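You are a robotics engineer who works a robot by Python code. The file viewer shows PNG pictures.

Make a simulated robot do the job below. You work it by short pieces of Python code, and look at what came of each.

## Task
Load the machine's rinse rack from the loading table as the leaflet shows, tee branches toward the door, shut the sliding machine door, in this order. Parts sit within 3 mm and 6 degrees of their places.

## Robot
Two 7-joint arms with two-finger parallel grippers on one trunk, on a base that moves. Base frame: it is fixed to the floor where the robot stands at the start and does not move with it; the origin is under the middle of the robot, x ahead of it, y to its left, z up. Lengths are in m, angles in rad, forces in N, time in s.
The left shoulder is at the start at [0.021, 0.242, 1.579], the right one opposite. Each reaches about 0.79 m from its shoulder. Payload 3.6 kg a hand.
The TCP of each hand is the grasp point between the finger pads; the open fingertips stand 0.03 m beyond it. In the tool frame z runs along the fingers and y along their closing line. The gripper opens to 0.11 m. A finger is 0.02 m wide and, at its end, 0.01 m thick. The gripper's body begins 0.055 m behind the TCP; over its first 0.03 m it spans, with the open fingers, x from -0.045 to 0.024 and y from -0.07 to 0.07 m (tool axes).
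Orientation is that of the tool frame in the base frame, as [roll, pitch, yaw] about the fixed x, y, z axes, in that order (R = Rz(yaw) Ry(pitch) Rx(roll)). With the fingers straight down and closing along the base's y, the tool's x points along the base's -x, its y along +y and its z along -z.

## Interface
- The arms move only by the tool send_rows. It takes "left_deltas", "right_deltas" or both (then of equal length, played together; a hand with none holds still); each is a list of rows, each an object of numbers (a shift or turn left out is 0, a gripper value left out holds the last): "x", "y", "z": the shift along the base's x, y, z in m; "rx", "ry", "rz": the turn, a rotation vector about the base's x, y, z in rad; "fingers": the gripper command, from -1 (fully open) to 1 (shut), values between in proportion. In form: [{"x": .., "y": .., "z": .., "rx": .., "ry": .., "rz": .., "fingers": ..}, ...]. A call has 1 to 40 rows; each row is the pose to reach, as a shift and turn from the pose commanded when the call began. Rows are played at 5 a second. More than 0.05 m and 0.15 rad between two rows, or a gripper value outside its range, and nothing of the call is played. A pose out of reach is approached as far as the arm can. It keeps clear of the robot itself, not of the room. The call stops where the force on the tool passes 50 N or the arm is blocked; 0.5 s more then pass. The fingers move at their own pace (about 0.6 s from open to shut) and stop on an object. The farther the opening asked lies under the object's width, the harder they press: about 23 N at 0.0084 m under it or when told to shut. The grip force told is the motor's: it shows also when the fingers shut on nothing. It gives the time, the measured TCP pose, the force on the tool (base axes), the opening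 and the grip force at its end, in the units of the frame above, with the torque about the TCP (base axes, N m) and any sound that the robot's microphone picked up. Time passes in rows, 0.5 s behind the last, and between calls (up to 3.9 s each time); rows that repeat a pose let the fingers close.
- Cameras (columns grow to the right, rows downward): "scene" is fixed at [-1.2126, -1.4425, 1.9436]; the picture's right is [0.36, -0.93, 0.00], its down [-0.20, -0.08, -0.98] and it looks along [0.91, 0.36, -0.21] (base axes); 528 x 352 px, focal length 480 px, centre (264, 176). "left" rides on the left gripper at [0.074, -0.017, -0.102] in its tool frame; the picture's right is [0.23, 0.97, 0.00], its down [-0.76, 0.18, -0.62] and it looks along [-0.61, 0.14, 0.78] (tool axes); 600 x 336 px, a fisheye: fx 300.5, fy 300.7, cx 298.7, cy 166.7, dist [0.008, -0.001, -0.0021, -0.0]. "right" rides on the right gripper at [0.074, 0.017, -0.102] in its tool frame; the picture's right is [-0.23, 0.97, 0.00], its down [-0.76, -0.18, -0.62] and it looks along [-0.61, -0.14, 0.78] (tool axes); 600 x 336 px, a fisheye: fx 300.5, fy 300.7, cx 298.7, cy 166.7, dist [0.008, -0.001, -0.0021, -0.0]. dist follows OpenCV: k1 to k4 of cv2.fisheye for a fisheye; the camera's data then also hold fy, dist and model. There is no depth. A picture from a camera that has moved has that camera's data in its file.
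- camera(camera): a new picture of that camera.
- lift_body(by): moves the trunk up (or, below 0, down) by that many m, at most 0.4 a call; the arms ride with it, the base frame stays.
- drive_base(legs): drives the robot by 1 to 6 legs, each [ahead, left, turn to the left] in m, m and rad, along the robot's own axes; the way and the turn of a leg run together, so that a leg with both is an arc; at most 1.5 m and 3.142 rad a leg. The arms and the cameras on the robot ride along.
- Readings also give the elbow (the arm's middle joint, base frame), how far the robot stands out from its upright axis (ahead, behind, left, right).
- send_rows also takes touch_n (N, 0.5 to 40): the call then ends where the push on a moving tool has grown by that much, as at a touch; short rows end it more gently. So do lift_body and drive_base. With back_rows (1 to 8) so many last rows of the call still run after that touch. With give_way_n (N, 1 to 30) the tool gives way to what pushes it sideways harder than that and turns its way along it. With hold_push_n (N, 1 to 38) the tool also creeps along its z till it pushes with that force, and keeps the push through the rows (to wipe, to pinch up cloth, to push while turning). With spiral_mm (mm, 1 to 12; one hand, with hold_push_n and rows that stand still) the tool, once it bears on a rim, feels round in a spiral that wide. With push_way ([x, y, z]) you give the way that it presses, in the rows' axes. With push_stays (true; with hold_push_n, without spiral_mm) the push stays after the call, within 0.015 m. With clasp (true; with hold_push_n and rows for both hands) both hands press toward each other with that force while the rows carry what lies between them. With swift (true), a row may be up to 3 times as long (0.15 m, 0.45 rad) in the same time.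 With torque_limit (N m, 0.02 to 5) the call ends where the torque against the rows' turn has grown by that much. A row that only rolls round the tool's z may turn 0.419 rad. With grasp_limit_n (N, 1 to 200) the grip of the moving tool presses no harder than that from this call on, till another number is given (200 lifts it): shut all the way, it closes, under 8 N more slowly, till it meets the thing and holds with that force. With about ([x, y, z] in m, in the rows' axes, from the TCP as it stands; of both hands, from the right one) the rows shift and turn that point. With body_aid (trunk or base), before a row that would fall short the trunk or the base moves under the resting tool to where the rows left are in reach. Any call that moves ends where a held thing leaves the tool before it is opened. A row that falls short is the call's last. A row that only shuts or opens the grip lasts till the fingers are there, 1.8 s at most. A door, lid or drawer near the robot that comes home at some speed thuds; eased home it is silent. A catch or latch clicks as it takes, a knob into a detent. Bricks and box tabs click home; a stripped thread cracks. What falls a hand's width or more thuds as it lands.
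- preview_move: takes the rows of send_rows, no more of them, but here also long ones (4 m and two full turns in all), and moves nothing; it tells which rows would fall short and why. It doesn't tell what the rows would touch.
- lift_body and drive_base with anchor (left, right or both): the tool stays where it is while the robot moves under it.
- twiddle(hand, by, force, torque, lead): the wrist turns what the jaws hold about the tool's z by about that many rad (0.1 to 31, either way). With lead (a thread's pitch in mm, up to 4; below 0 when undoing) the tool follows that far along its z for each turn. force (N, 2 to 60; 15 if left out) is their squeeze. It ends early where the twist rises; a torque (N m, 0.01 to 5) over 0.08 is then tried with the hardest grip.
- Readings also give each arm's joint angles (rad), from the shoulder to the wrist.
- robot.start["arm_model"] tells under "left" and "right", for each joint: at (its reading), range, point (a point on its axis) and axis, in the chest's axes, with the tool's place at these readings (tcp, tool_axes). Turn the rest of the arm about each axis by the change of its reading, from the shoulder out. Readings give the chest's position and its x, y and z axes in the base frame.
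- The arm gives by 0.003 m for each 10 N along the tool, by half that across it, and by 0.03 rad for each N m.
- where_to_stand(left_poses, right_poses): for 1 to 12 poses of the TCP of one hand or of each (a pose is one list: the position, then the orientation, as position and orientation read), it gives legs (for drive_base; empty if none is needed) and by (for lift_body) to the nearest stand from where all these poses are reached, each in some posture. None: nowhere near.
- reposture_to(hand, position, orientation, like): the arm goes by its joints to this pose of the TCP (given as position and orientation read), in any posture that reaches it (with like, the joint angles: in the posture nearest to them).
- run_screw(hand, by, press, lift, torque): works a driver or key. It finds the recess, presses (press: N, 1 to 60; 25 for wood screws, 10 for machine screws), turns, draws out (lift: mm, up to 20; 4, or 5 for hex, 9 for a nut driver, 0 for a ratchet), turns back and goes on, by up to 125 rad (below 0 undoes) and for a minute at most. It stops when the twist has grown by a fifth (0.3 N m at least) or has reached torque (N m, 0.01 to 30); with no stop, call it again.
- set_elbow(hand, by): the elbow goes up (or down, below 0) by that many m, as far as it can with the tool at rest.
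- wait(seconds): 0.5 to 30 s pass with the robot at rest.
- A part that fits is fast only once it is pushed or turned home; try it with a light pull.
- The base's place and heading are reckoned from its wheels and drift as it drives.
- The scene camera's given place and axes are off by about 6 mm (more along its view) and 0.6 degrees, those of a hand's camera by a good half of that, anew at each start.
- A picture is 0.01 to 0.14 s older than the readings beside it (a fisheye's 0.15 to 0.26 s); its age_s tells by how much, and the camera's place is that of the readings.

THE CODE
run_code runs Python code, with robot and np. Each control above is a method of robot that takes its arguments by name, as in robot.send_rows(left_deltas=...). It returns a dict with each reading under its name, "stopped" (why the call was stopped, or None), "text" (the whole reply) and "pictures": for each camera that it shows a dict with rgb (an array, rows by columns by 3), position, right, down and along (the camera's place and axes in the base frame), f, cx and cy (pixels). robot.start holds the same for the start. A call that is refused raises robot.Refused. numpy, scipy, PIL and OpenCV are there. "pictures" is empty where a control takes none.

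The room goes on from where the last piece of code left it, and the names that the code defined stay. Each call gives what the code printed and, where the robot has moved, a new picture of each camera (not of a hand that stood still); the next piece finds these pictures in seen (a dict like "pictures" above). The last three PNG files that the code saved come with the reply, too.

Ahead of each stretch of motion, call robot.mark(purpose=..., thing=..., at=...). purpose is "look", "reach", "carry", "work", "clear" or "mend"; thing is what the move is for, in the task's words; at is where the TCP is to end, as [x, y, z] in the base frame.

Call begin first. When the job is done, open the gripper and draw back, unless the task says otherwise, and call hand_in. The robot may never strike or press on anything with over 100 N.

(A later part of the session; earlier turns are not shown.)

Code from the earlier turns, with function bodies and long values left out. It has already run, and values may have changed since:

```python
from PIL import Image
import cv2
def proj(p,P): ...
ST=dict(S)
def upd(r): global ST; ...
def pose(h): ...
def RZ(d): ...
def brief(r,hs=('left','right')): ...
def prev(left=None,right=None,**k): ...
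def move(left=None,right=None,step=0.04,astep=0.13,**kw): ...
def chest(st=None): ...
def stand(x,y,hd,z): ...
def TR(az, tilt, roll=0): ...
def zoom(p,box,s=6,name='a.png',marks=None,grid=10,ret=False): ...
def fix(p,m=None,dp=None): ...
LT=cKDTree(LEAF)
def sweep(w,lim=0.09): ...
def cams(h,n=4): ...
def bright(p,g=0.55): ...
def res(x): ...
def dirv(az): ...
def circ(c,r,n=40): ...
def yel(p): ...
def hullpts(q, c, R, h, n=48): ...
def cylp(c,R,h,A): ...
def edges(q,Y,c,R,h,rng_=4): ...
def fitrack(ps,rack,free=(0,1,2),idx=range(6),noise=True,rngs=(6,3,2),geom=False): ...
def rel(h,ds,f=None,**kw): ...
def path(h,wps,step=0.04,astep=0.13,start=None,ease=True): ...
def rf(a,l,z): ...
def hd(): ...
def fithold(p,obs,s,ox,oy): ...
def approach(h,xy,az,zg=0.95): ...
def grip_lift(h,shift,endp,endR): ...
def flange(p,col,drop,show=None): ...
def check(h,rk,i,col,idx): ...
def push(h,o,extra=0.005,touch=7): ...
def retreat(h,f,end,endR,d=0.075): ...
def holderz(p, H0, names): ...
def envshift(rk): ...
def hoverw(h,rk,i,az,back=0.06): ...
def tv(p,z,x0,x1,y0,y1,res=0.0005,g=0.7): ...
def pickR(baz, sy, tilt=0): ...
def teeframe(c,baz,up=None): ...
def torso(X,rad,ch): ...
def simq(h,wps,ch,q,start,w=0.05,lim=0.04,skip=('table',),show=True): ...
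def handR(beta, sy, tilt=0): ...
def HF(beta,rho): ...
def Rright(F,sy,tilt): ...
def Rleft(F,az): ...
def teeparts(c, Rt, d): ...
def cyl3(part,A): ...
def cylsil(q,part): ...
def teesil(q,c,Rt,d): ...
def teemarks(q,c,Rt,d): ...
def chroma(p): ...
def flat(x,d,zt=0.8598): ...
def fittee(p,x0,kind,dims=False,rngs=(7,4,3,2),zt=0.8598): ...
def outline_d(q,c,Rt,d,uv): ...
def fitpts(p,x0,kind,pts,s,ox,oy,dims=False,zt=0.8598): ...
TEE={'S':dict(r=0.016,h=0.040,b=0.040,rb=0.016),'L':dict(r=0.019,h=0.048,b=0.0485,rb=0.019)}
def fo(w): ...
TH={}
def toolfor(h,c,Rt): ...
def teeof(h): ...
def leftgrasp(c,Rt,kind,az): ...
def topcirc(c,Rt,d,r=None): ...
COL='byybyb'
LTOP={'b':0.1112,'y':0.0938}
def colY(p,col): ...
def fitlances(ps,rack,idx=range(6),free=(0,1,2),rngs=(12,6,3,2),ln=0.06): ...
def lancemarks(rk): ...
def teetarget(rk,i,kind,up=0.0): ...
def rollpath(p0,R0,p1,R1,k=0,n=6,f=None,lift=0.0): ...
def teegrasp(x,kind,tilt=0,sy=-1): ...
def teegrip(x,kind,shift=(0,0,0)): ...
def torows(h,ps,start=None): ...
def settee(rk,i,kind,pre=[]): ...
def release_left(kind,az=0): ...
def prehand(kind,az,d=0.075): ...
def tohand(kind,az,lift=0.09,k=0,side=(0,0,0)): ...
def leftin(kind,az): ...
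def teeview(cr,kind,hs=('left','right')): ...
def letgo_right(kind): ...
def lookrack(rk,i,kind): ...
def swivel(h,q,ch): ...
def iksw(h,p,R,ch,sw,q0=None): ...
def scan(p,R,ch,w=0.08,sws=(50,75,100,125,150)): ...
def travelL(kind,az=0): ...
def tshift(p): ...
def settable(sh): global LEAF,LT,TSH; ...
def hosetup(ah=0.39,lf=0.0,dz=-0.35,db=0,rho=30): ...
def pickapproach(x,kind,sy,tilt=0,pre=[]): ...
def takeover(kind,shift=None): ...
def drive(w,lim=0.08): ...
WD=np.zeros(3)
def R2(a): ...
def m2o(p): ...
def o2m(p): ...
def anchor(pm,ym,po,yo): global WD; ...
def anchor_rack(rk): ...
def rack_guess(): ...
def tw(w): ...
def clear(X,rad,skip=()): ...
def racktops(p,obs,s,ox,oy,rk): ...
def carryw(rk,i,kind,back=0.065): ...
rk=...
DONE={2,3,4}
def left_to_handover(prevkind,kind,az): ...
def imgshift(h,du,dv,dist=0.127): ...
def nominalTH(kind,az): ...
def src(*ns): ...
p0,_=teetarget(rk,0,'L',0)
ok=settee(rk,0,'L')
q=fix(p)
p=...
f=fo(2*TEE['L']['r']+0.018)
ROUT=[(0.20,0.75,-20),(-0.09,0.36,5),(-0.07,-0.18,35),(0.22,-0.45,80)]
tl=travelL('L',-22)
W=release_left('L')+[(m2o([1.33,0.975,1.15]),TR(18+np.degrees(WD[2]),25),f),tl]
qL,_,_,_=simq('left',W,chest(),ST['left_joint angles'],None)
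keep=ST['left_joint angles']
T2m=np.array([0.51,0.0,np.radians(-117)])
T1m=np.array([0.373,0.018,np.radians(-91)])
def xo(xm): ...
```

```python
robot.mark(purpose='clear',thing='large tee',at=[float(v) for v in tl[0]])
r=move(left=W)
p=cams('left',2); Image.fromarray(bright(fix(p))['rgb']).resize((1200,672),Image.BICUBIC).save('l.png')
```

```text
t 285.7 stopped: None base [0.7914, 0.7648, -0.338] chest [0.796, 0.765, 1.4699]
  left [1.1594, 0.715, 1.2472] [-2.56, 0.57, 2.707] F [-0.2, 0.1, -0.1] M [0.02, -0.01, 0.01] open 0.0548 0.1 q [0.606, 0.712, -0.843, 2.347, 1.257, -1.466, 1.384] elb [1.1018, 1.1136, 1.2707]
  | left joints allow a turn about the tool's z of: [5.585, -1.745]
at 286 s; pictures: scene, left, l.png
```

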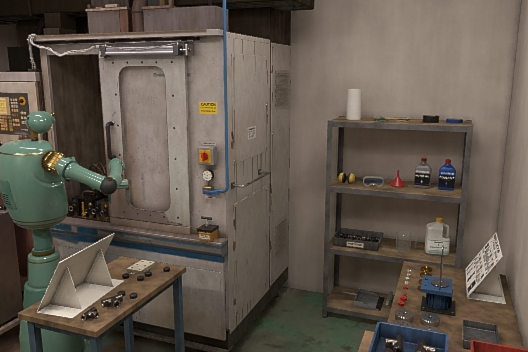

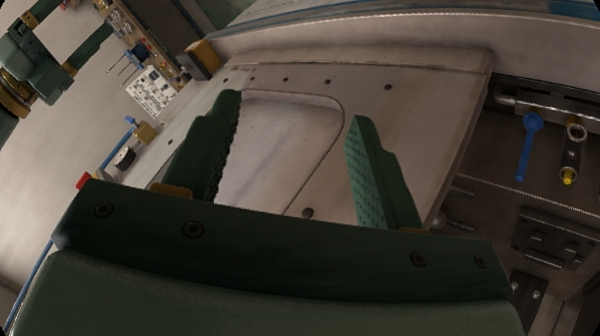

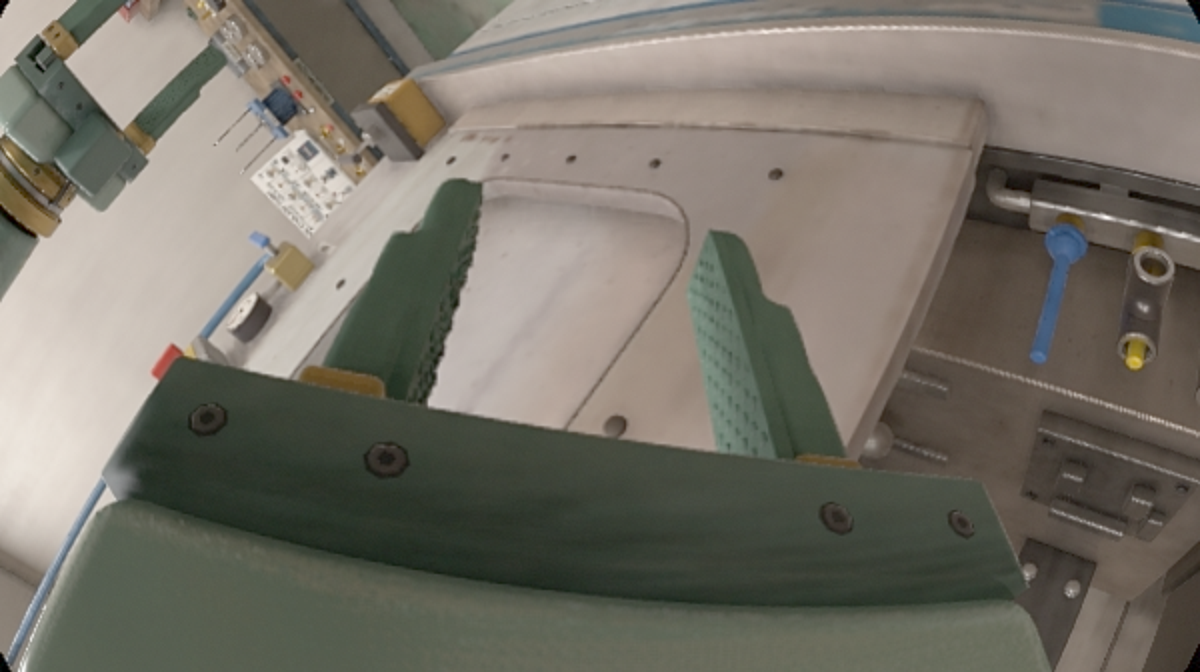

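```python
robot.mark(purpose='reach',thing='large tee',at=[float(v) for v in m2o([0.51,0.0,0.89])])
r=drive(tw(ROUT[:3]))
p=cams('right',2)
q=fix(p)
tab=m2o([[0.267,-0.106,0.8598],[1.037,-0.106,0.8598],[1.037,0.344,0.8598],[0.267,0.344,0.8598],[0.267,-0.106,0.8598]])
tab=np.vstack([np.linspace(tab[i],tab[i+1],20) for i in range(4)])
zoom(bright(q),(0,0,600,336),2,'r.png',marks=[tab]+teemarks(q,*flat(xo(T2m),TEE['L']),TEE['L'])+teemarks(q,*flat(xo(T1m),TEE['S']),TEE['S']))
```

```text
{'R:leaf': (0.064, 25), 'B:leg1': (0.059, 0), 'B:leg2': (0.079, 0)}
t 297.8 None [-0.0655, -0.1635, 0.622]
at 298 s; pictures: scene, right, left, r.png
```

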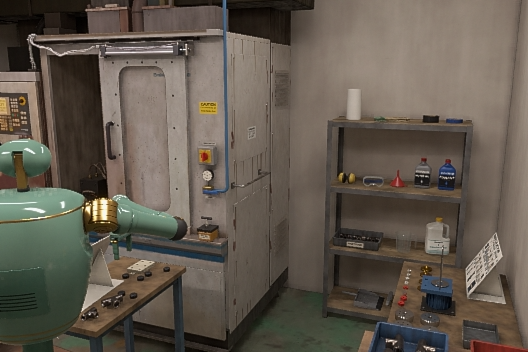

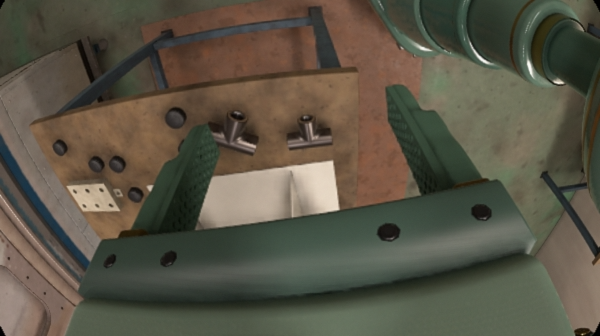

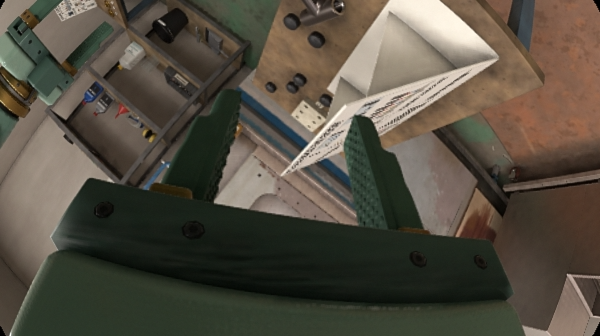

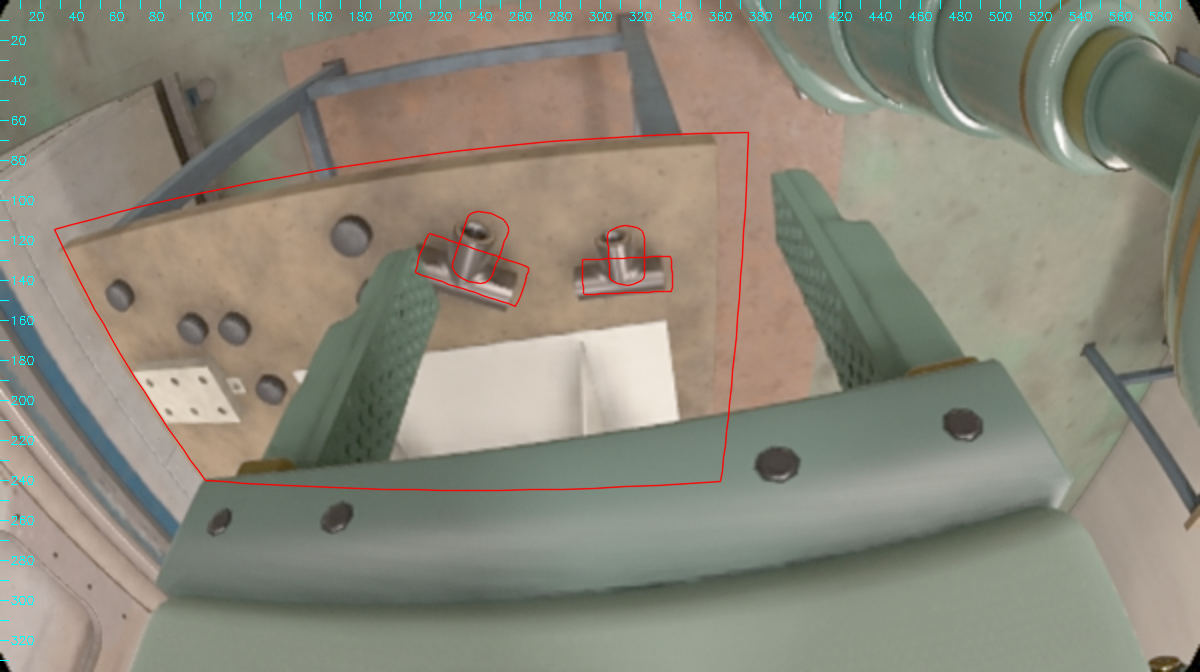

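```python
p=cams('right',4); q=fix(p); p_via=p
zoom(q,(195,95,355,175),8,'a.png',grid=0)
Image.fromarray(tv(p,0.877,0.22,1.08,-0.12,0.25,res=0.0008,g=0.9)).save('b.png')
```

```text
at 298 s; pictures: a.png, b.png
```

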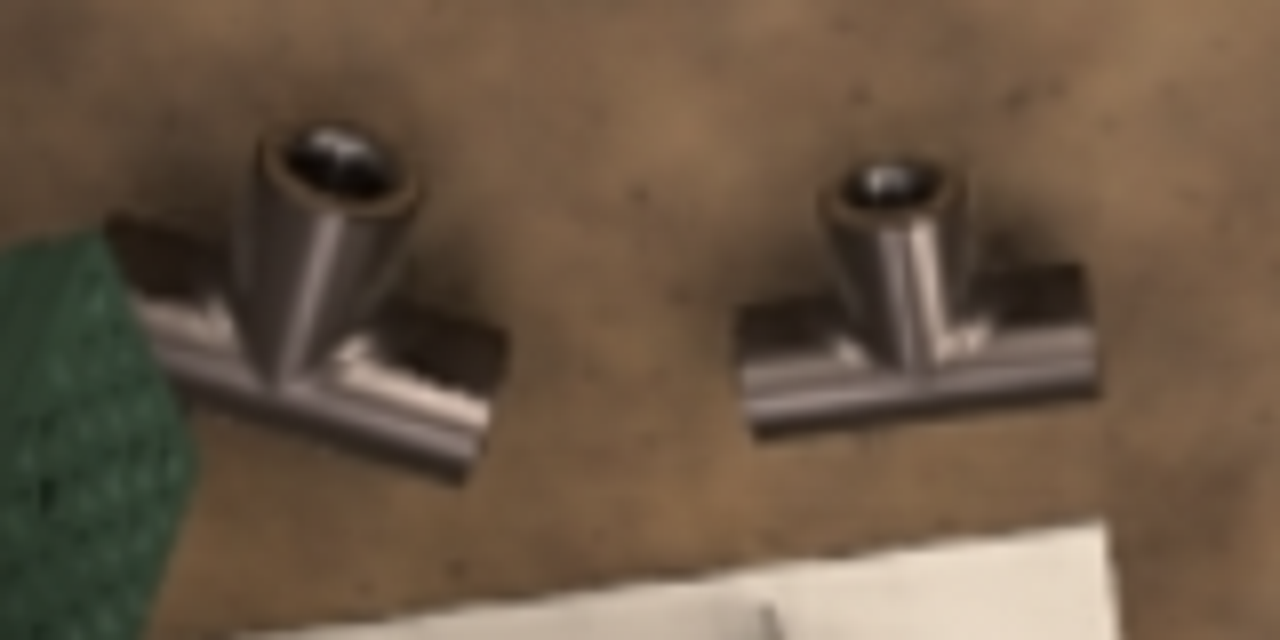

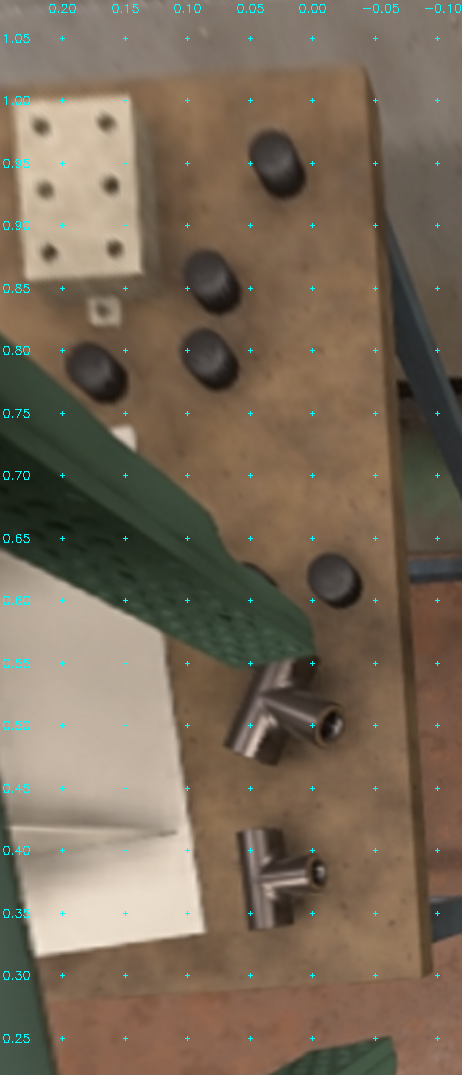

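```python
x2,_=fitpts(p,(0.51,0.03,-117),'L',[(160,228),(440,310),(505,370),(480,445),(400,468),(300,432),(200,398),(245,200),(398,262),(335,118)],8,195,95)
x1,_=fitpts(p,(0.378,0.04,-90),'S',[(780,302),(1040,268),(1094,330),(1040,403),(800,435),(930,418),(740,370),(830,240),(968,240),(890,157)],8,195,95)
print(o2m(x2[:2]),o2m(x1[:2]))
zoom(q,(195,95,355,175),8,'a.png',grid=0,marks=teemarks(q,*flat(x2,TEE['L']),TEE['L'])+teemarks(q,*flat(x1,TEE['S']),TEE['S']))
for st in [(0.24,-0.44,85),(0.22,-0.44,80),(0.2,-0.43,75)]:
  for cz in (1.42,):
    x,y,h=tw([st])[0]; ch=stand(x,y,h,cz); print(st,cz); sweep([(x,y,h)])
    start=(np.r_[np.array([x,y])+RZ(h).apply([0.36,-0.27,0])[:2],1.22-1.47+cz],TR(h+65,0))
    for xm,kind in ((x2,'L'),(x1,'S')):
        for sy in (1,):
            g,R,z,f_=teegrasp(xm,kind,0,sy)
            print(kind,sy,end=' '); simq('right',[(g-0.075*z,R),(g,R)],ch,ST['right_joint angles'],start,w=0.09)
```

```text
L [   0.5178    0.0303 -112.6937] {'r': 0.0185, 'h': 0.047, 'b': 0.05, 'rb': 0.0185} [ 0.8  0.4 -0.2  0.  -0.2  0.5  1.   0.2  0.4  0. ]
S [  0.3765   0.0385 -82.5183] {'r': 0.0155, 'h': 0.0388, 'b': 0.0415, 'rb': 0.0155} [ 0.3  0.4 -0.   0.3  0.3  0.2  0.2  0.4  0.6  0.1]
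[0.5204 0.0066] [0.3795 0.0202]
(0.24, -0.44, 85) 1.42
{'B:leg2': (0.053, 0)}
L 1 right n 10 err 0.0001 q [ 0.59  0.38 -0.85  1.05  1.16 -1.55 -0.32] elb [ 0.6  -0.24  1.18] jm 3 0.49 q6max -1.55 {}
S 1 right n 12 err 0.0001 q [ 0.69  0.1  -1.    0.88  1.09 -1.53 -0.66] elb [ 0.51 -0.21  1.19] jm 3 0.46 q6max -1.53 {'leaf': (0.034, 25, 11), 'torso': (0.027, 4, 11)}
(0.22, -0.44, 80) 1.42
{'B:leg2': (0.054, 0)}
L 1 right n 10 err 0.0001 q [ 0.67  0.29 -0.87  0.89  1.14 -1.51 -0.45] elb [ 0.57 -0.25  1.19] jm 3 0.5 q6max -1.51 {}
S 1 right n 12 err 0.0002 q [ 0.74  0.02 -1.01  0.73  1.08 -1.48 -0.79] elb [ 0.49 -0.22  1.2 ] jm 1 0.42 q6max -1.48 {'leaf': (0.034, 25, 11), 'torso': (0.02, 4, 11)}
(0.2, -0.43, 75) 1.42
{'B:leg2': (0.051, 0)}
L 1 right n 11 err 0.0002 q [ 0.72  0.21 -0.89  0.78  1.13 -1.47 -0.56] elb [ 0.54 -0.25  1.2 ] jm 3 0.49 q6max -1.47 {}
S 1 right n 12 err 0.0002 q [ 0.76 -0.05 -1.03  0.65  1.07 -1.44 -0.88] elb [ 0.47 -0.22  1.2 ] jm 1 0.35 q6max -1.44 {'leaf': (0.034, 25, 11), 'torso': (0.014, 4, 11)}
at 298 s; pictures: a.png
```

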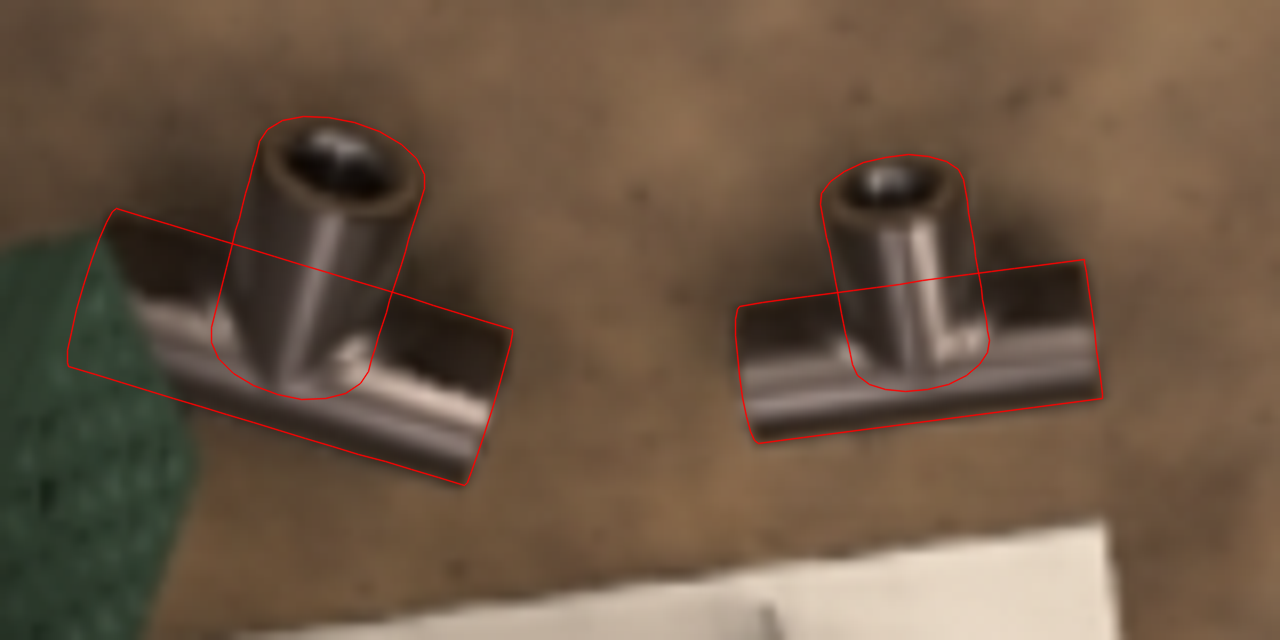

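```python
G2=(0.23,-0.44,83)
r=drive(tw([G2]))
r=upd(robot.lift_body(by=-0.05)); brief(r,['left','right'])
p=cams('right',3); q=fix(p)
zoom(bright(q,0.9),(0,0,600,336),2,'r.png',marks=teemarks(q,*flat(x2,TEE['L']),TEE['L'])+teemarks(q,*flat(x1,TEE['S']),TEE['S']))
```

```text
{'B:leg2': (0.054, 0)}
t 301.3 None [0.2464, -0.4308, 1.489]
t 302.5 stopped: None base [0.2461, -0.4307, 1.488] chest [0.2495, -0.4229, 1.4174]
  left [0.2083, -0.0611, 1.1962] [-2.561, 0.569, -1.752] F [-0.4, -0.8, 1.0] M [0.0, -0.02, 0.0] open 0.0548 0.1 q [0.747, 0.794, -0.997, 2.361, 1.22, -1.349, 1.445] elb [-0.1811, -0.199, 1.2506]
  right [0.5523, -0.0965, 1.1706] [-3.135, 0.001, -0.519] F [-0.8, 0.9, -0.5] M [0.03, 0.03, -0.02] open 0.0897 0.0 q [1.15, 1.087, -1.253, 2.157, 2.007, -1.979, 0.55] elb [0.7678, -0.2905, 1.3512]
at 303 s; pictures: scene, right, left, r.png
```

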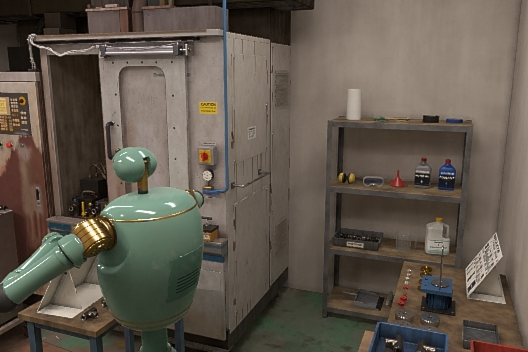

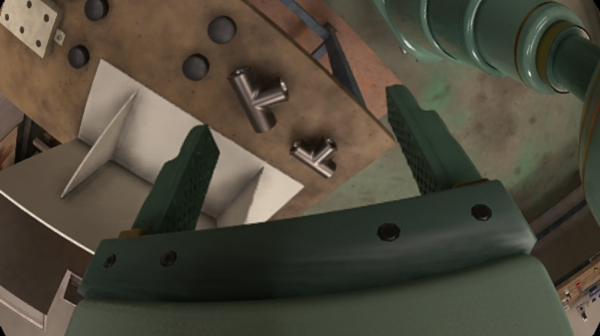

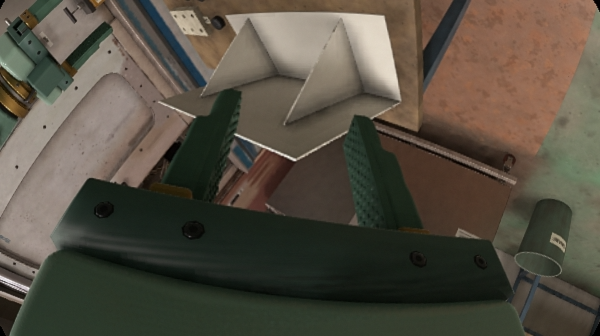

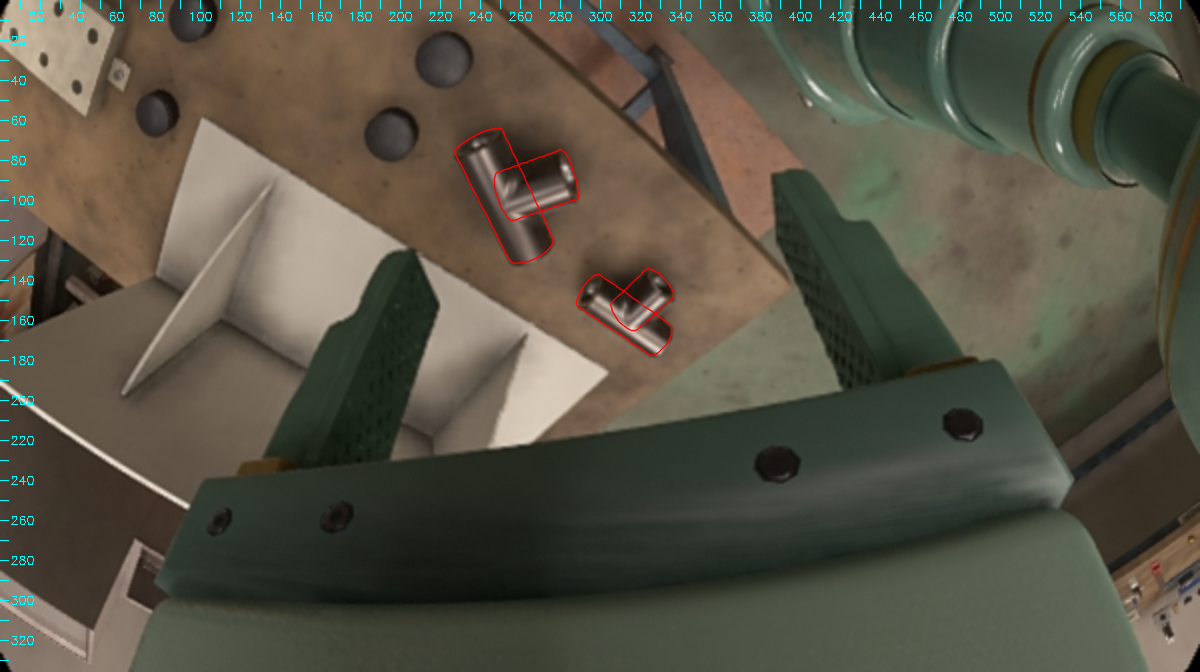

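```python
zoom(q,(215,50,355,190),8,'a.png',grid=0,marks=teemarks(q,*flat(x2,TEE['L']),TEE['L'])+teemarks(q,*flat(x1,TEE['S']),TEE['S']))
pl=cams('left',2); ql=fix(pl)
L_=m2o(LT.data); print(L_.shape, L_.min(0),L_.max(0))
A=[]
for qq in (q,ql):
    im=np.array(Image.fromarray(bright(qq,0.9)['rgb']).resize((1200,672),Image.BICUBIC)); uv=proj(qq,L_[::3])
    for u,v in uv: cv2.circle(im,(int(2*u+.5),int(2*v+.5)),1,(255,0,0),-1)
    A.append(im)
Image.fromarray(np.vstack(A)).save('b.png')
```

```text
(2008, 3) [0.2978 0.115  0.86  ] [0.7381 0.3277 1.124 ]
at 303 s; pictures: a.png, b.png
```

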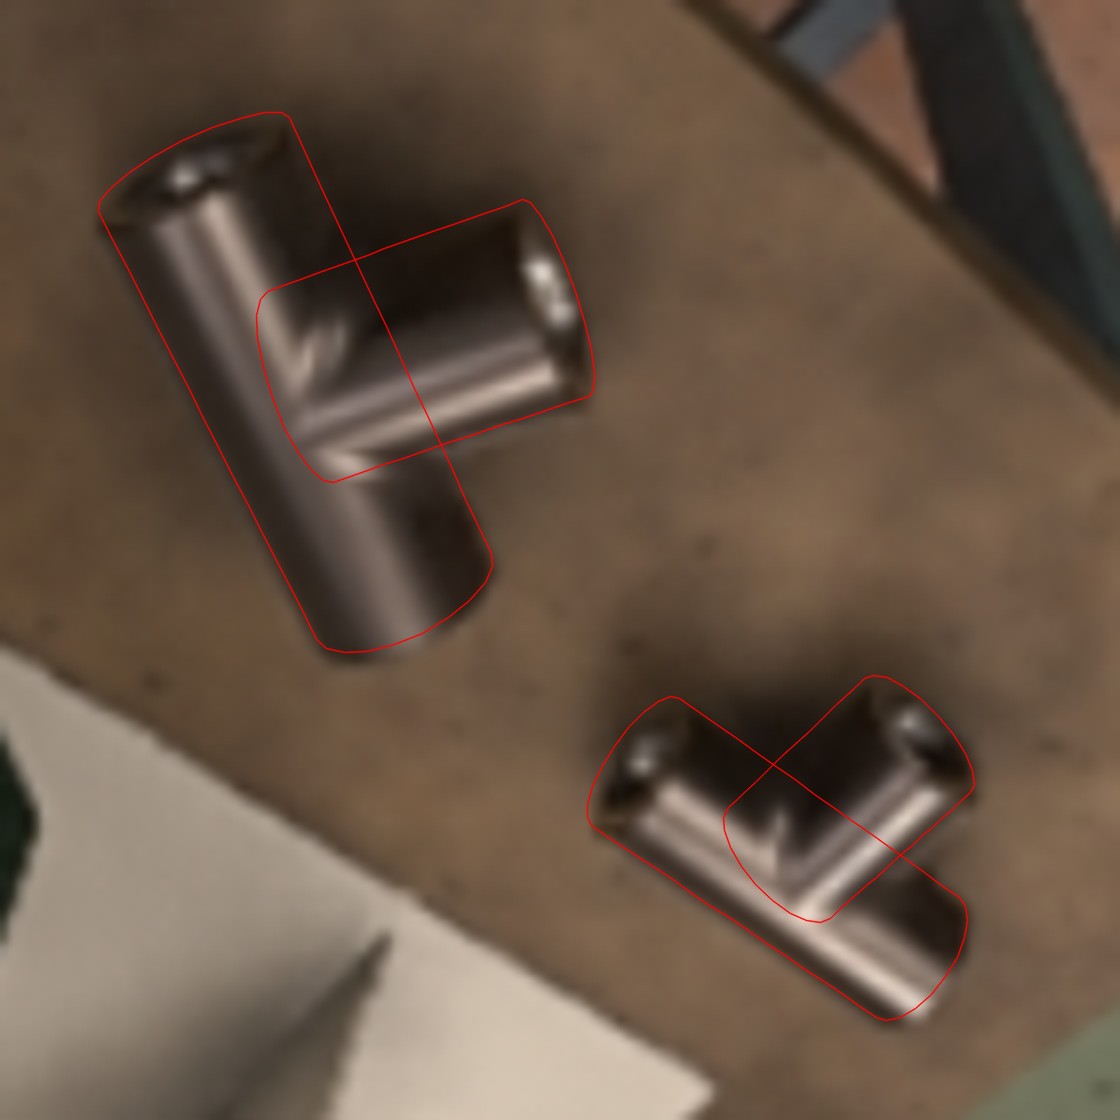

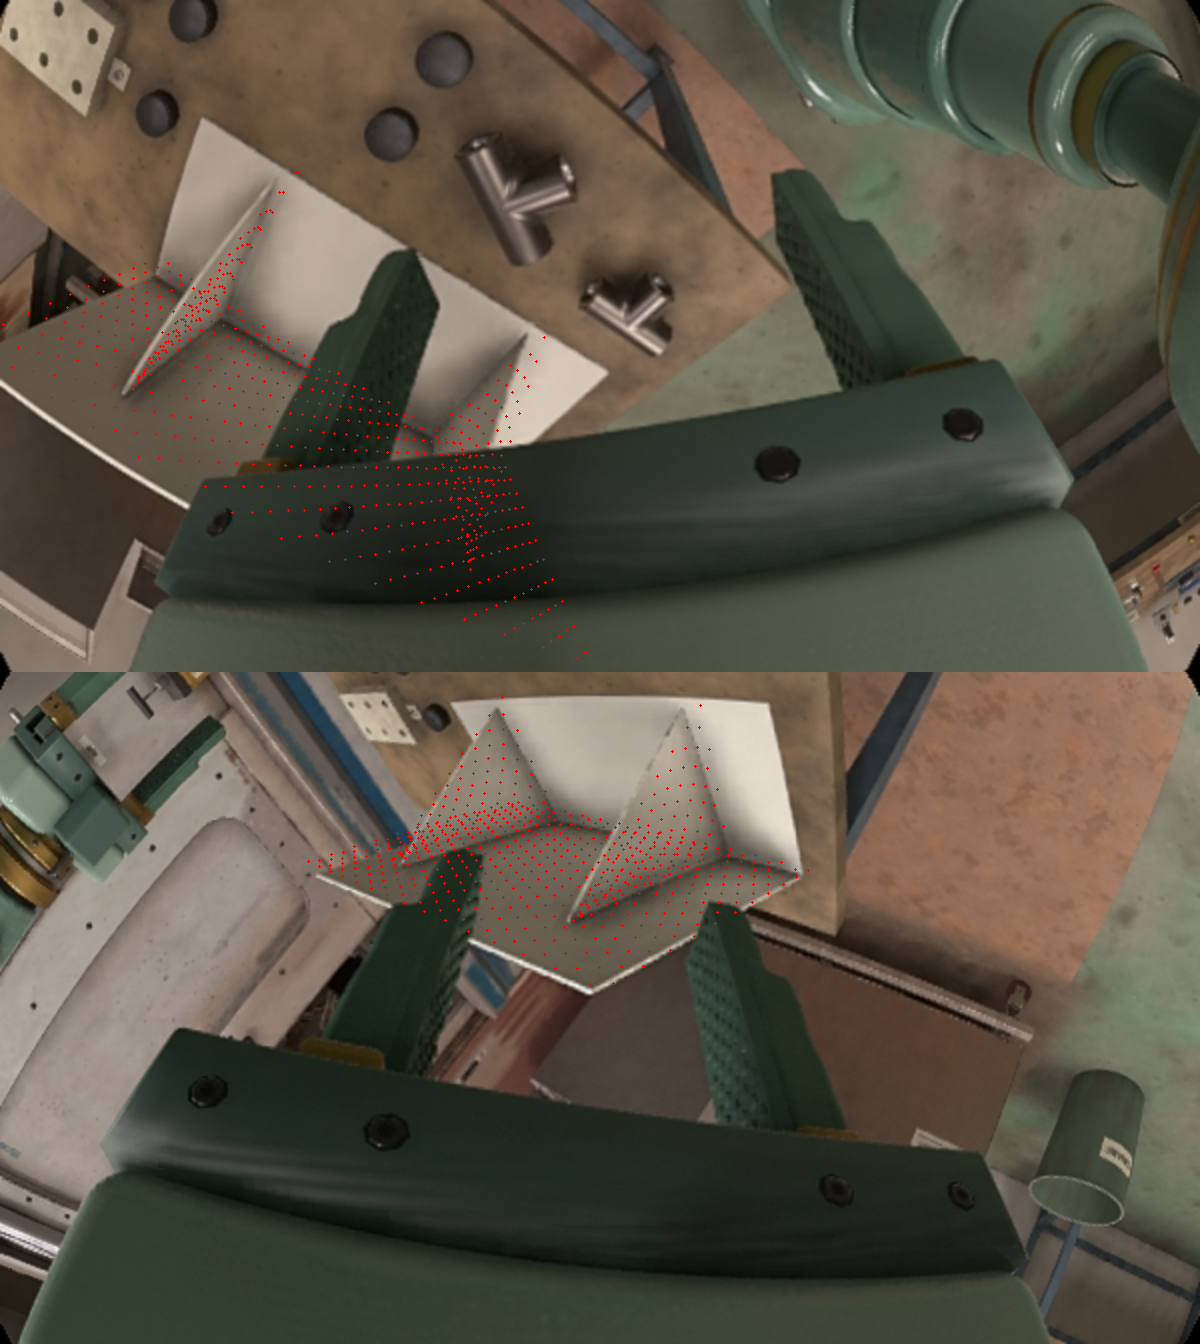

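```python
x2,_=fitpts(p,(x2[0],x2[1],np.degrees(x2[2])),'L',[(385,660),(215,440),(137,285),(475,512),(520,422),(190,140),(575,290),(450,232)],8,215,50)
x1,_=fitpts(p,(x1[0],x1[1],np.degrees(x1[2])),'S',[(700,900),(830,990),(945,985),(935,880),(940,822),(940,720),(612,755),(720,735)],8,215,50)
pg=pickapproach(x2,'L',1)
```

```text
L [   0.5165    0.0306 -112.2502] {'r': 0.0185, 'h': 0.047, 'b': 0.05, 'rb': 0.0185} [-0.9 -0.1  0.2 -0.1  0.3 -0.6  0.1  0.1]
S [  0.3753   0.0391 -81.5133] {'r': 0.0155, 'h': 0.0388, 'b': 0.0415, 'rb': 0.0155} [ 0.3 -0.3 -0.1 -0.1  0.  -0.1 -0.1  0.2]
right n 11 err 0.0003 q [ 0.78  0.47 -1.24  1.04  1.37 -1.36 -0.3 ] elb [ 0.61 -0.22  1.22] jm 3 0.45 q6max -1.36 {}
every row is in reach
t 305.8 stopped: None base [0.2461, -0.4307, 1.488] chest [0.2496, -0.4226, 1.4174]
  right [0.511, 0.0149, 0.8962] [-3.14, -0.003, -0.39] F [-0.6, -0.1, 0.7] M [-0.01, 0.0, 0.02] open 0.0897 0.0 q [0.798, 0.443, -1.262, 1.042, 1.367, -1.386, -0.262] elb [0.6163, -0.2234, 1.2172]
  | right joints allow a turn about the tool's z of: [3.316, -2.618]
at 306 s; pictures: scene, right, a.png
```

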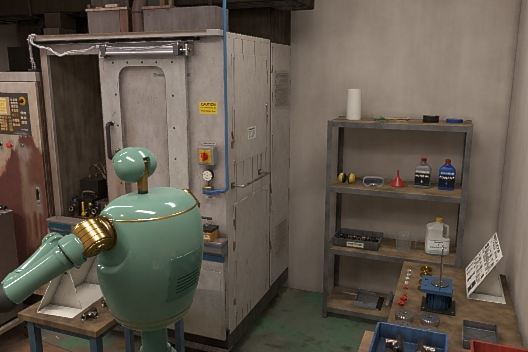

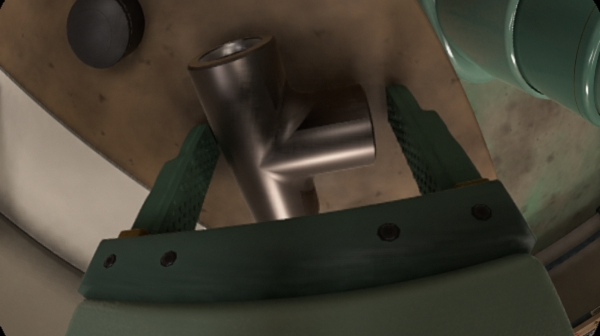

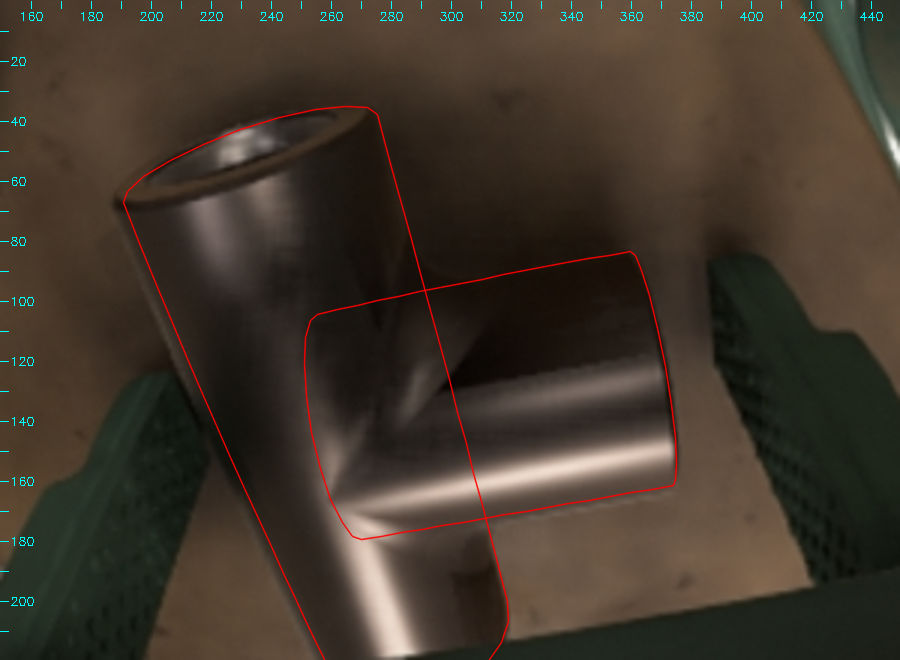

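```python
ok=teegrip(x2,'L'); print(ok)
if ok:
    TH['right']=(np.array([-0.0005,-0.0158,0.0165]),TH['right'][1])
    Hc,F,Rt=hosetup(); pH,RH=toolfor('right',Hc,Rt); P,R=pose('right')
    for k in (0,1,-1):
        W,roll=rollpath(P+[0,0,0.09],R,pH,RH,k,n=4); print(k,np.degrees(roll),end=' ')
        try: simq('right',[(P+[0,0,0.09],R)]+W,chest(),ST['right_joint angles'],None,w=0.07)
        except Exception as e: print(e)
```

```text
t 306.9 stopped: None base [0.2461, -0.4307, 1.488] chest [0.2495, -0.4226, 1.4173]
  right [0.5111, 0.0152, 0.8966] [3.139, -0.005, -0.39] F [-0.1, -1.9, -0.3] M [0.01, 0.06, 0.0] open 0.0686 23.0 q [0.799, 0.442, -1.26, 1.037, 1.37, -1.389, -0.264] elb [0.6196, -0.22, 1.2129]
  | right joints allow a turn about the tool's z of: [3.316, -2.618]
tee in hand [-0.001  -0.0158  0.0183]
True
0 -17.819404106530055 right n 17 err 0.0001 q [ 0.49  0.58 -0.92  1.77  1.83 -1.03 -0.74] elb [ 0.64 -0.29  1.18] jm 3 0.75 q6max -1.03 {}
1 342.18059589346996 right n 53 err 1.1691 q [ 0.66 -0.05 -2.52  0.08 -1.46  2.81 -1.62] elb [ 0.46 -0.25  1.15] jm 0 0.05 q6max 2.81 {'torso': (-0.033, 4, 51), 'tablearm': (0.021, 18, 51)}
-1 -377.81940410653004 right n 57 err 0.5956 q [ 0.14  0.03 -0.19  1.77  1.67 -1.89 -0.6 ] elb [ 0.49 -0.35  1.11] jm 6 0.05 q6max -1.33 {'torso': (-0.017, 4, 41)}
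at 307 s; pictures: scene, right
```

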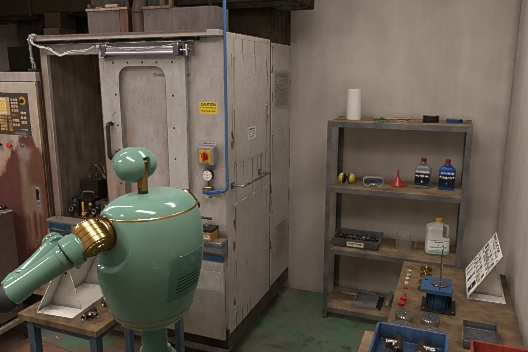

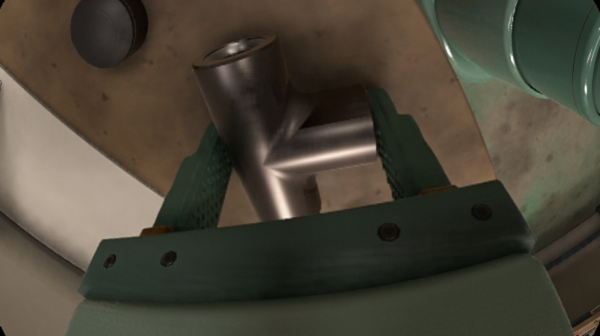

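```python
if tohand('L',-22):
    ps=leftin('L',-22)
```

```text
right n 19 err 0.0003 q [ 0.5   0.58 -0.92  1.77  1.83 -1.03 -0.74] elb [ 0.64 -0.29  1.18] jm 3 0.75 q6max -1.03 {}
every row is in reach
t 311.1 stopped: None base [0.2461, -0.4307, 1.488] chest [0.2492, -0.4235, 1.4171]
  right [0.2901, -0.0581, 1.0754] [3.139, 1.046, -0.082] F [0.5, 0.1, -4.6] M [-0.03, -0.11, 0.0] open 0.0686 23.1 q [0.522, 0.552, -0.942, 1.744, 1.803, -1.019, -0.716] elb [0.6461, -0.2862, 1.1823]
  | right joints allow a turn about the tool's z of: [4.538, -2.269]
t 313.5 stopped: None base [0.2461, -0.4307, 1.488] chest [0.2492, -0.4234, 1.4171]
  left [0.2518, -0.0454, 1.1088] [-2.561, 0.568, -1.751] F [-0.2, -0.1, -0.3] M [0.02, 0.01, -0.01] open 0.0548 0.0 q [0.614, 0.618, -1.077, 2.115, 0.97, -1.199, 1.302] elb [-0.1364, -0.2083, 1.1997]
  | left joints allow a turn about the tool's z of: [5.934, -2.269]
at 314 s; pictures: scene, right, left, a.png
```

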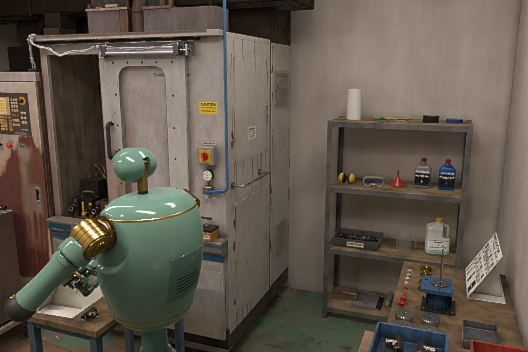

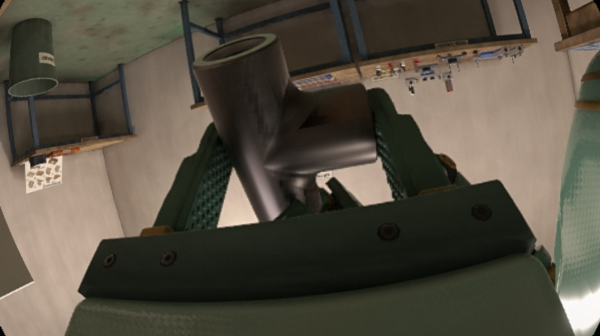

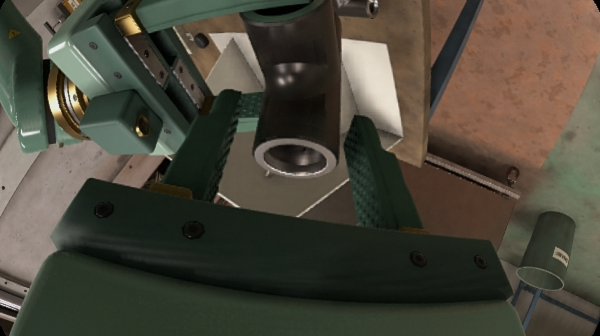

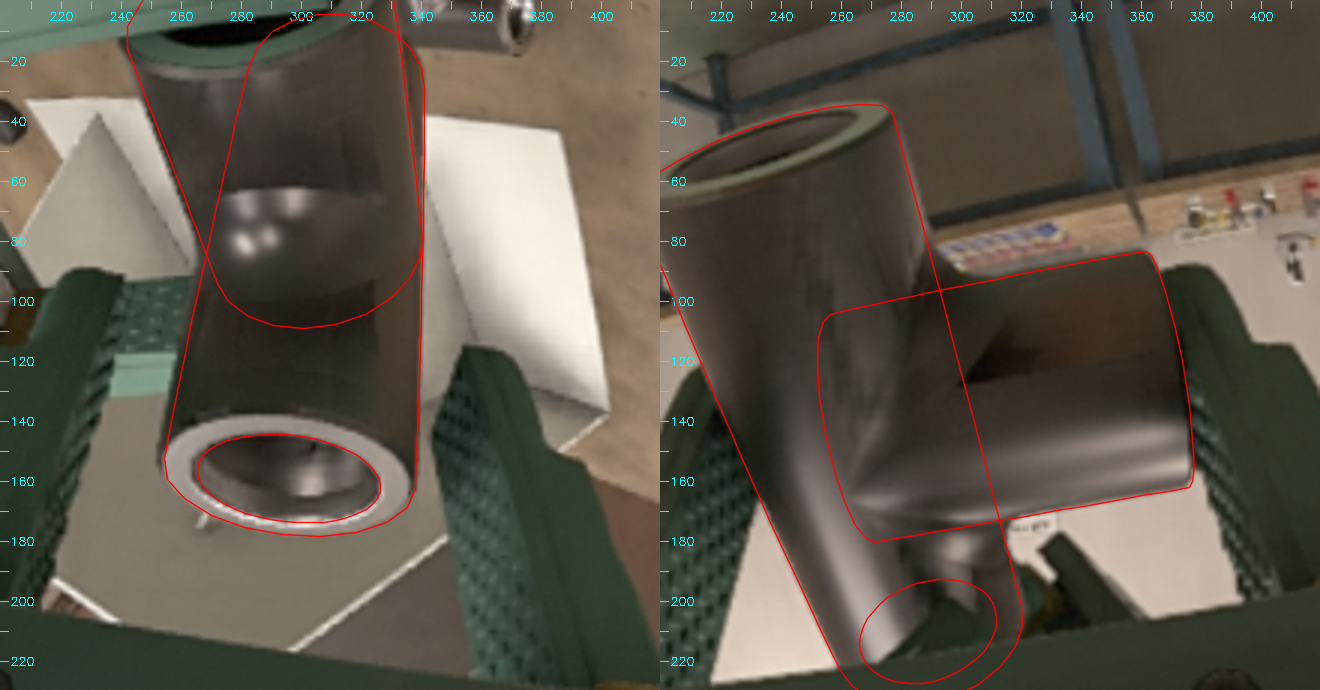

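```python
sh=imgshift('left',4.5,-3.5); print(sh)
ok=takeover('L',sh); print(ok, nominalTH('L',-22))
ps=teeview(teeof('left'),'L')
```

```text
[0.0016 0.0016 0.0009]
t 315.1 stopped: None base [0.2461, -0.4307, 1.488] chest [0.2491, -0.4234, 1.4171]
  left [0.2501, -0.0461, 1.1086] [-2.567, 0.564, -1.757] F [-1.6, 0.6, 0.4] M [0.09, 0.15, -0.08] open 0.0378 22.8 q [0.611, 0.62, -1.079, 2.115, 0.967, -1.203, 1.302] elb [-0.1345, -0.2079, 1.1981]
  | left joints allow a turn about the tool's z of: [5.934, -2.269]
lateral -0.0001384331191410334
[ 0.0137 -0.0003  0.0472] [168.1469 -32.7708 -37.1316]
True [ 0.0153 -0.0003  0.0447]
at 315 s; pictures: scene, left, a.png
```

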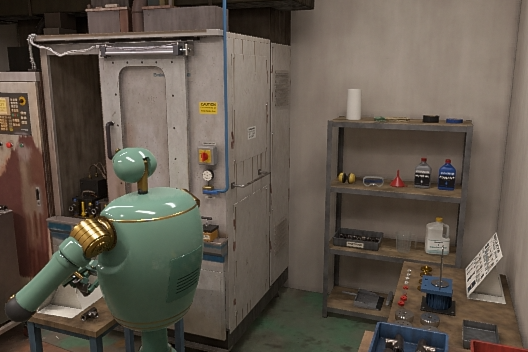

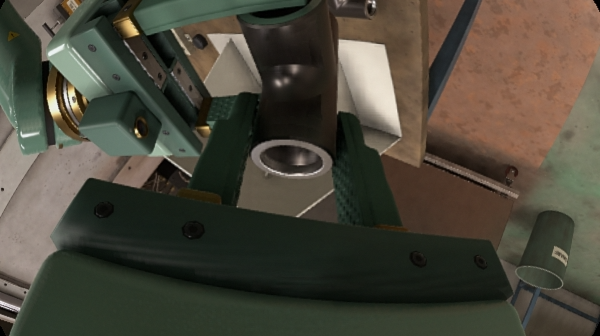

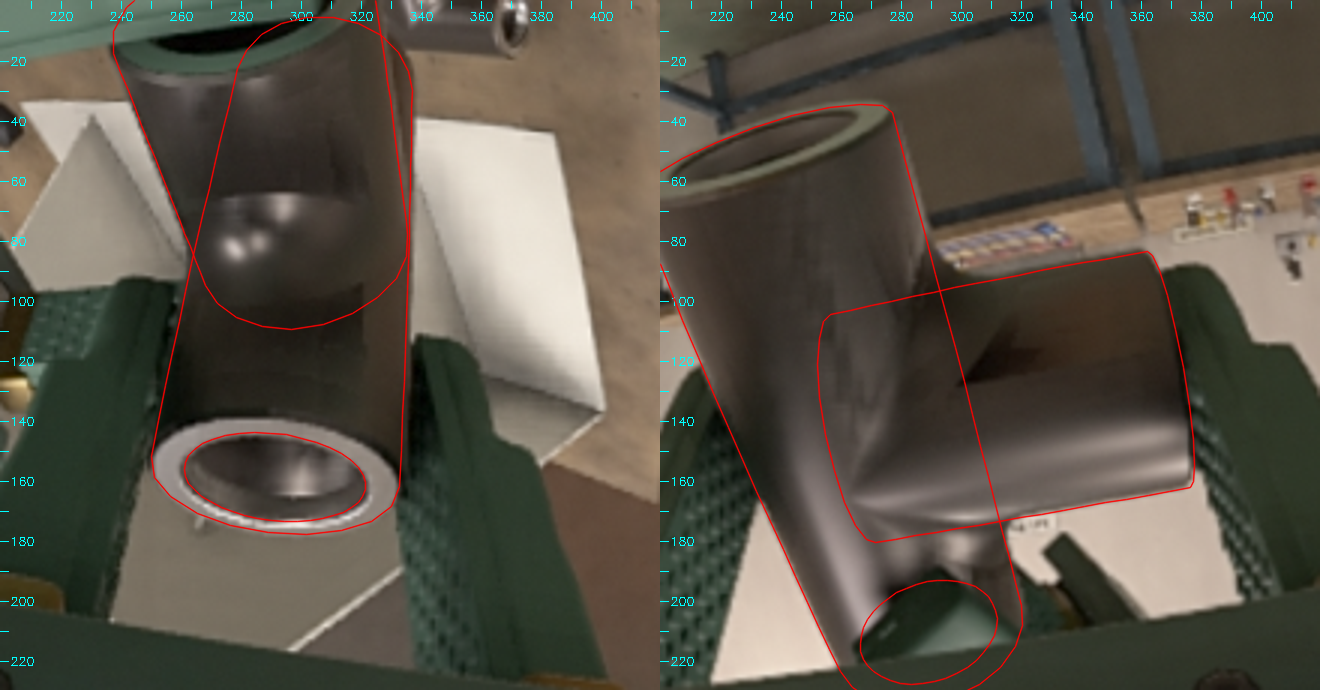

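```python
g,R,z,f=teegrasp(x1,'S',0,1)
Pr,Rr=pose('right'); zr=Rr.apply([0,0,1]); fl=fo(TEE['L']['b']+TEE['L']['r']+0.02)
WR=[(Pr,Rr,fl),(Pr,Rr,fl),(Pr-0.07*zr,Rr,fl,0.03),(g-0.085*z+[0.005,-0.012,0],R,f),(g,R,f,0.022)]
simq('right',WR,chest(),ST['right_joint angles'],None,w=0.085)
PL,RL=pose('left'); tl=(rf(0.39,0.14,1.245),TR(hd()-15,25))
WL=[(None,None)]*5+[tl]
qL,_,_,_=simq('left',WL,chest(),ST['left_joint angles'],None)
r=prev(WL,WR)
# at the rack
rkg=rack_guess()
for st,cz in [((0.815,0.74,-22),1.42),((0.815,0.74,-22),1.47),((0.83,0.72,-22),1.42)]:
    x,y,h=tw([st])[0]; ch=stand(x,y,h,cz); print(st,cz)
    start=(np.r_[np.array([x,y])+RZ(h).apply([0.39,0.14,0])[:2],1.245],TR(h-15,25))
    pT,RT=teetarget(rkg,5,'L',LTOP['blue' if 'blue' in LTOP else COL[5]]+0.01); p0,_=teetarget(rkg,5,'L',0)
    simq('left',[(pT-0.065*dirv(-22),RT),(pT,RT),(p0,RT)],ch,qL,start)
```

```text
right n 20 err 0.0003 q [ 0.85  0.17 -1.35  0.9   1.33 -1.39 -0.64] elb [ 0.52 -0.19  1.21] jm 1 0.57 q6max -1.02 {'leaf': (0.037, 25, 19)}
left n 12 err 0.0002 q [ 1.22  0.7  -1.16  2.31  1.8  -2.16  1.92] elb [-0.16 -0.12  1.33] jm 3 0.2 q6max -1.25 {}
every row is in reach
(0.815, 0.74, -22) 1.42
left n 13 err 0.0001 q [ 0.89  0.45 -1.01  1.11  1.06 -1.31  0.96] elb [1.15 1.02 1.25] jm 3 0.32 q6max -1.31 {'door': (0.016, 30, 6), 'fixture': (0.037, 21, 9)}
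(0.815, 0.74, -22) 1.47
left n 13 err 0.0002 q [ 0.86  0.37 -1.03  0.93  0.99 -1.13  0.86] elb [1.14 1.   1.28] jm 3 0.35 q6max -1.13 {'door': (0.016, 30, 6), 'fixture': (0.037, 21, 9)}
(0.83, 0.72, -22) 1.42
left n 13 err 0.0001 q [ 0.84  0.53 -1.01  1.25  1.07 -1.34  1.01] elb [1.15 1.03 1.24] jm 3 0.3 q6max -1.34 {'door': (0.016, 30, 6), 'fixture': (0.037, 21, 9)}
at 315 s; pictures: scene
```

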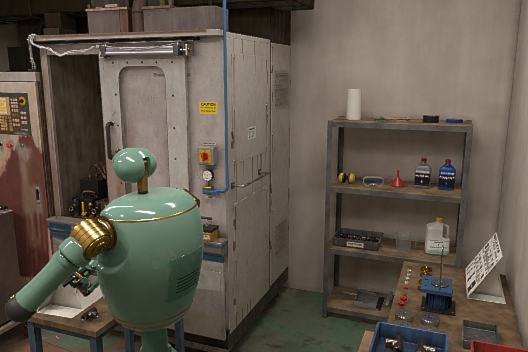

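```python
robot.mark(purpose='reach',thing='small tee',at=[float(v) for v in g])
r=move(left=WL,right=WR)
p=cams('right',2); q=fix(p); zoom(q,(150,0,450,220),3,'a.png',marks=teemarks(q,*flat(x1,TEE['S']),TEE['S']))
```

```text
t 319.7 stopped: None base [0.2461, -0.4307, 1.488] chest [0.2489, -0.4232, 1.4171]
  left [0.139, -0.0287, 1.244] [-3.14, 0.441, -1.91] F [0.6, -0.3, -5.0] M [0.03, 0.05, -0.02] open 0.0382 22.7 q [1.215, 0.757, -1.155, 2.314, 1.763, -2.087, 1.852] elb [-0.1666, -0.1354, 1.3356]
  right [0.375, 0.0273, 0.8934] [-3.14, 0.002, 0.144] F [0.3, -0.5, 0.3] M [0.0, 0.03, -0.03] open 0.0786 0.1 q [0.855, 0.126, -1.356, 0.843, 1.332, -1.386, -0.639] elb [0.5214, -0.1884, 1.2127]
  | left joints allow a turn about the tool's z of: [5.061, -1.047]
  | right joints allow a turn about the tool's z of: [3.665, -2.269]
at 320 s; pictures: scene, right, left, a.png
```

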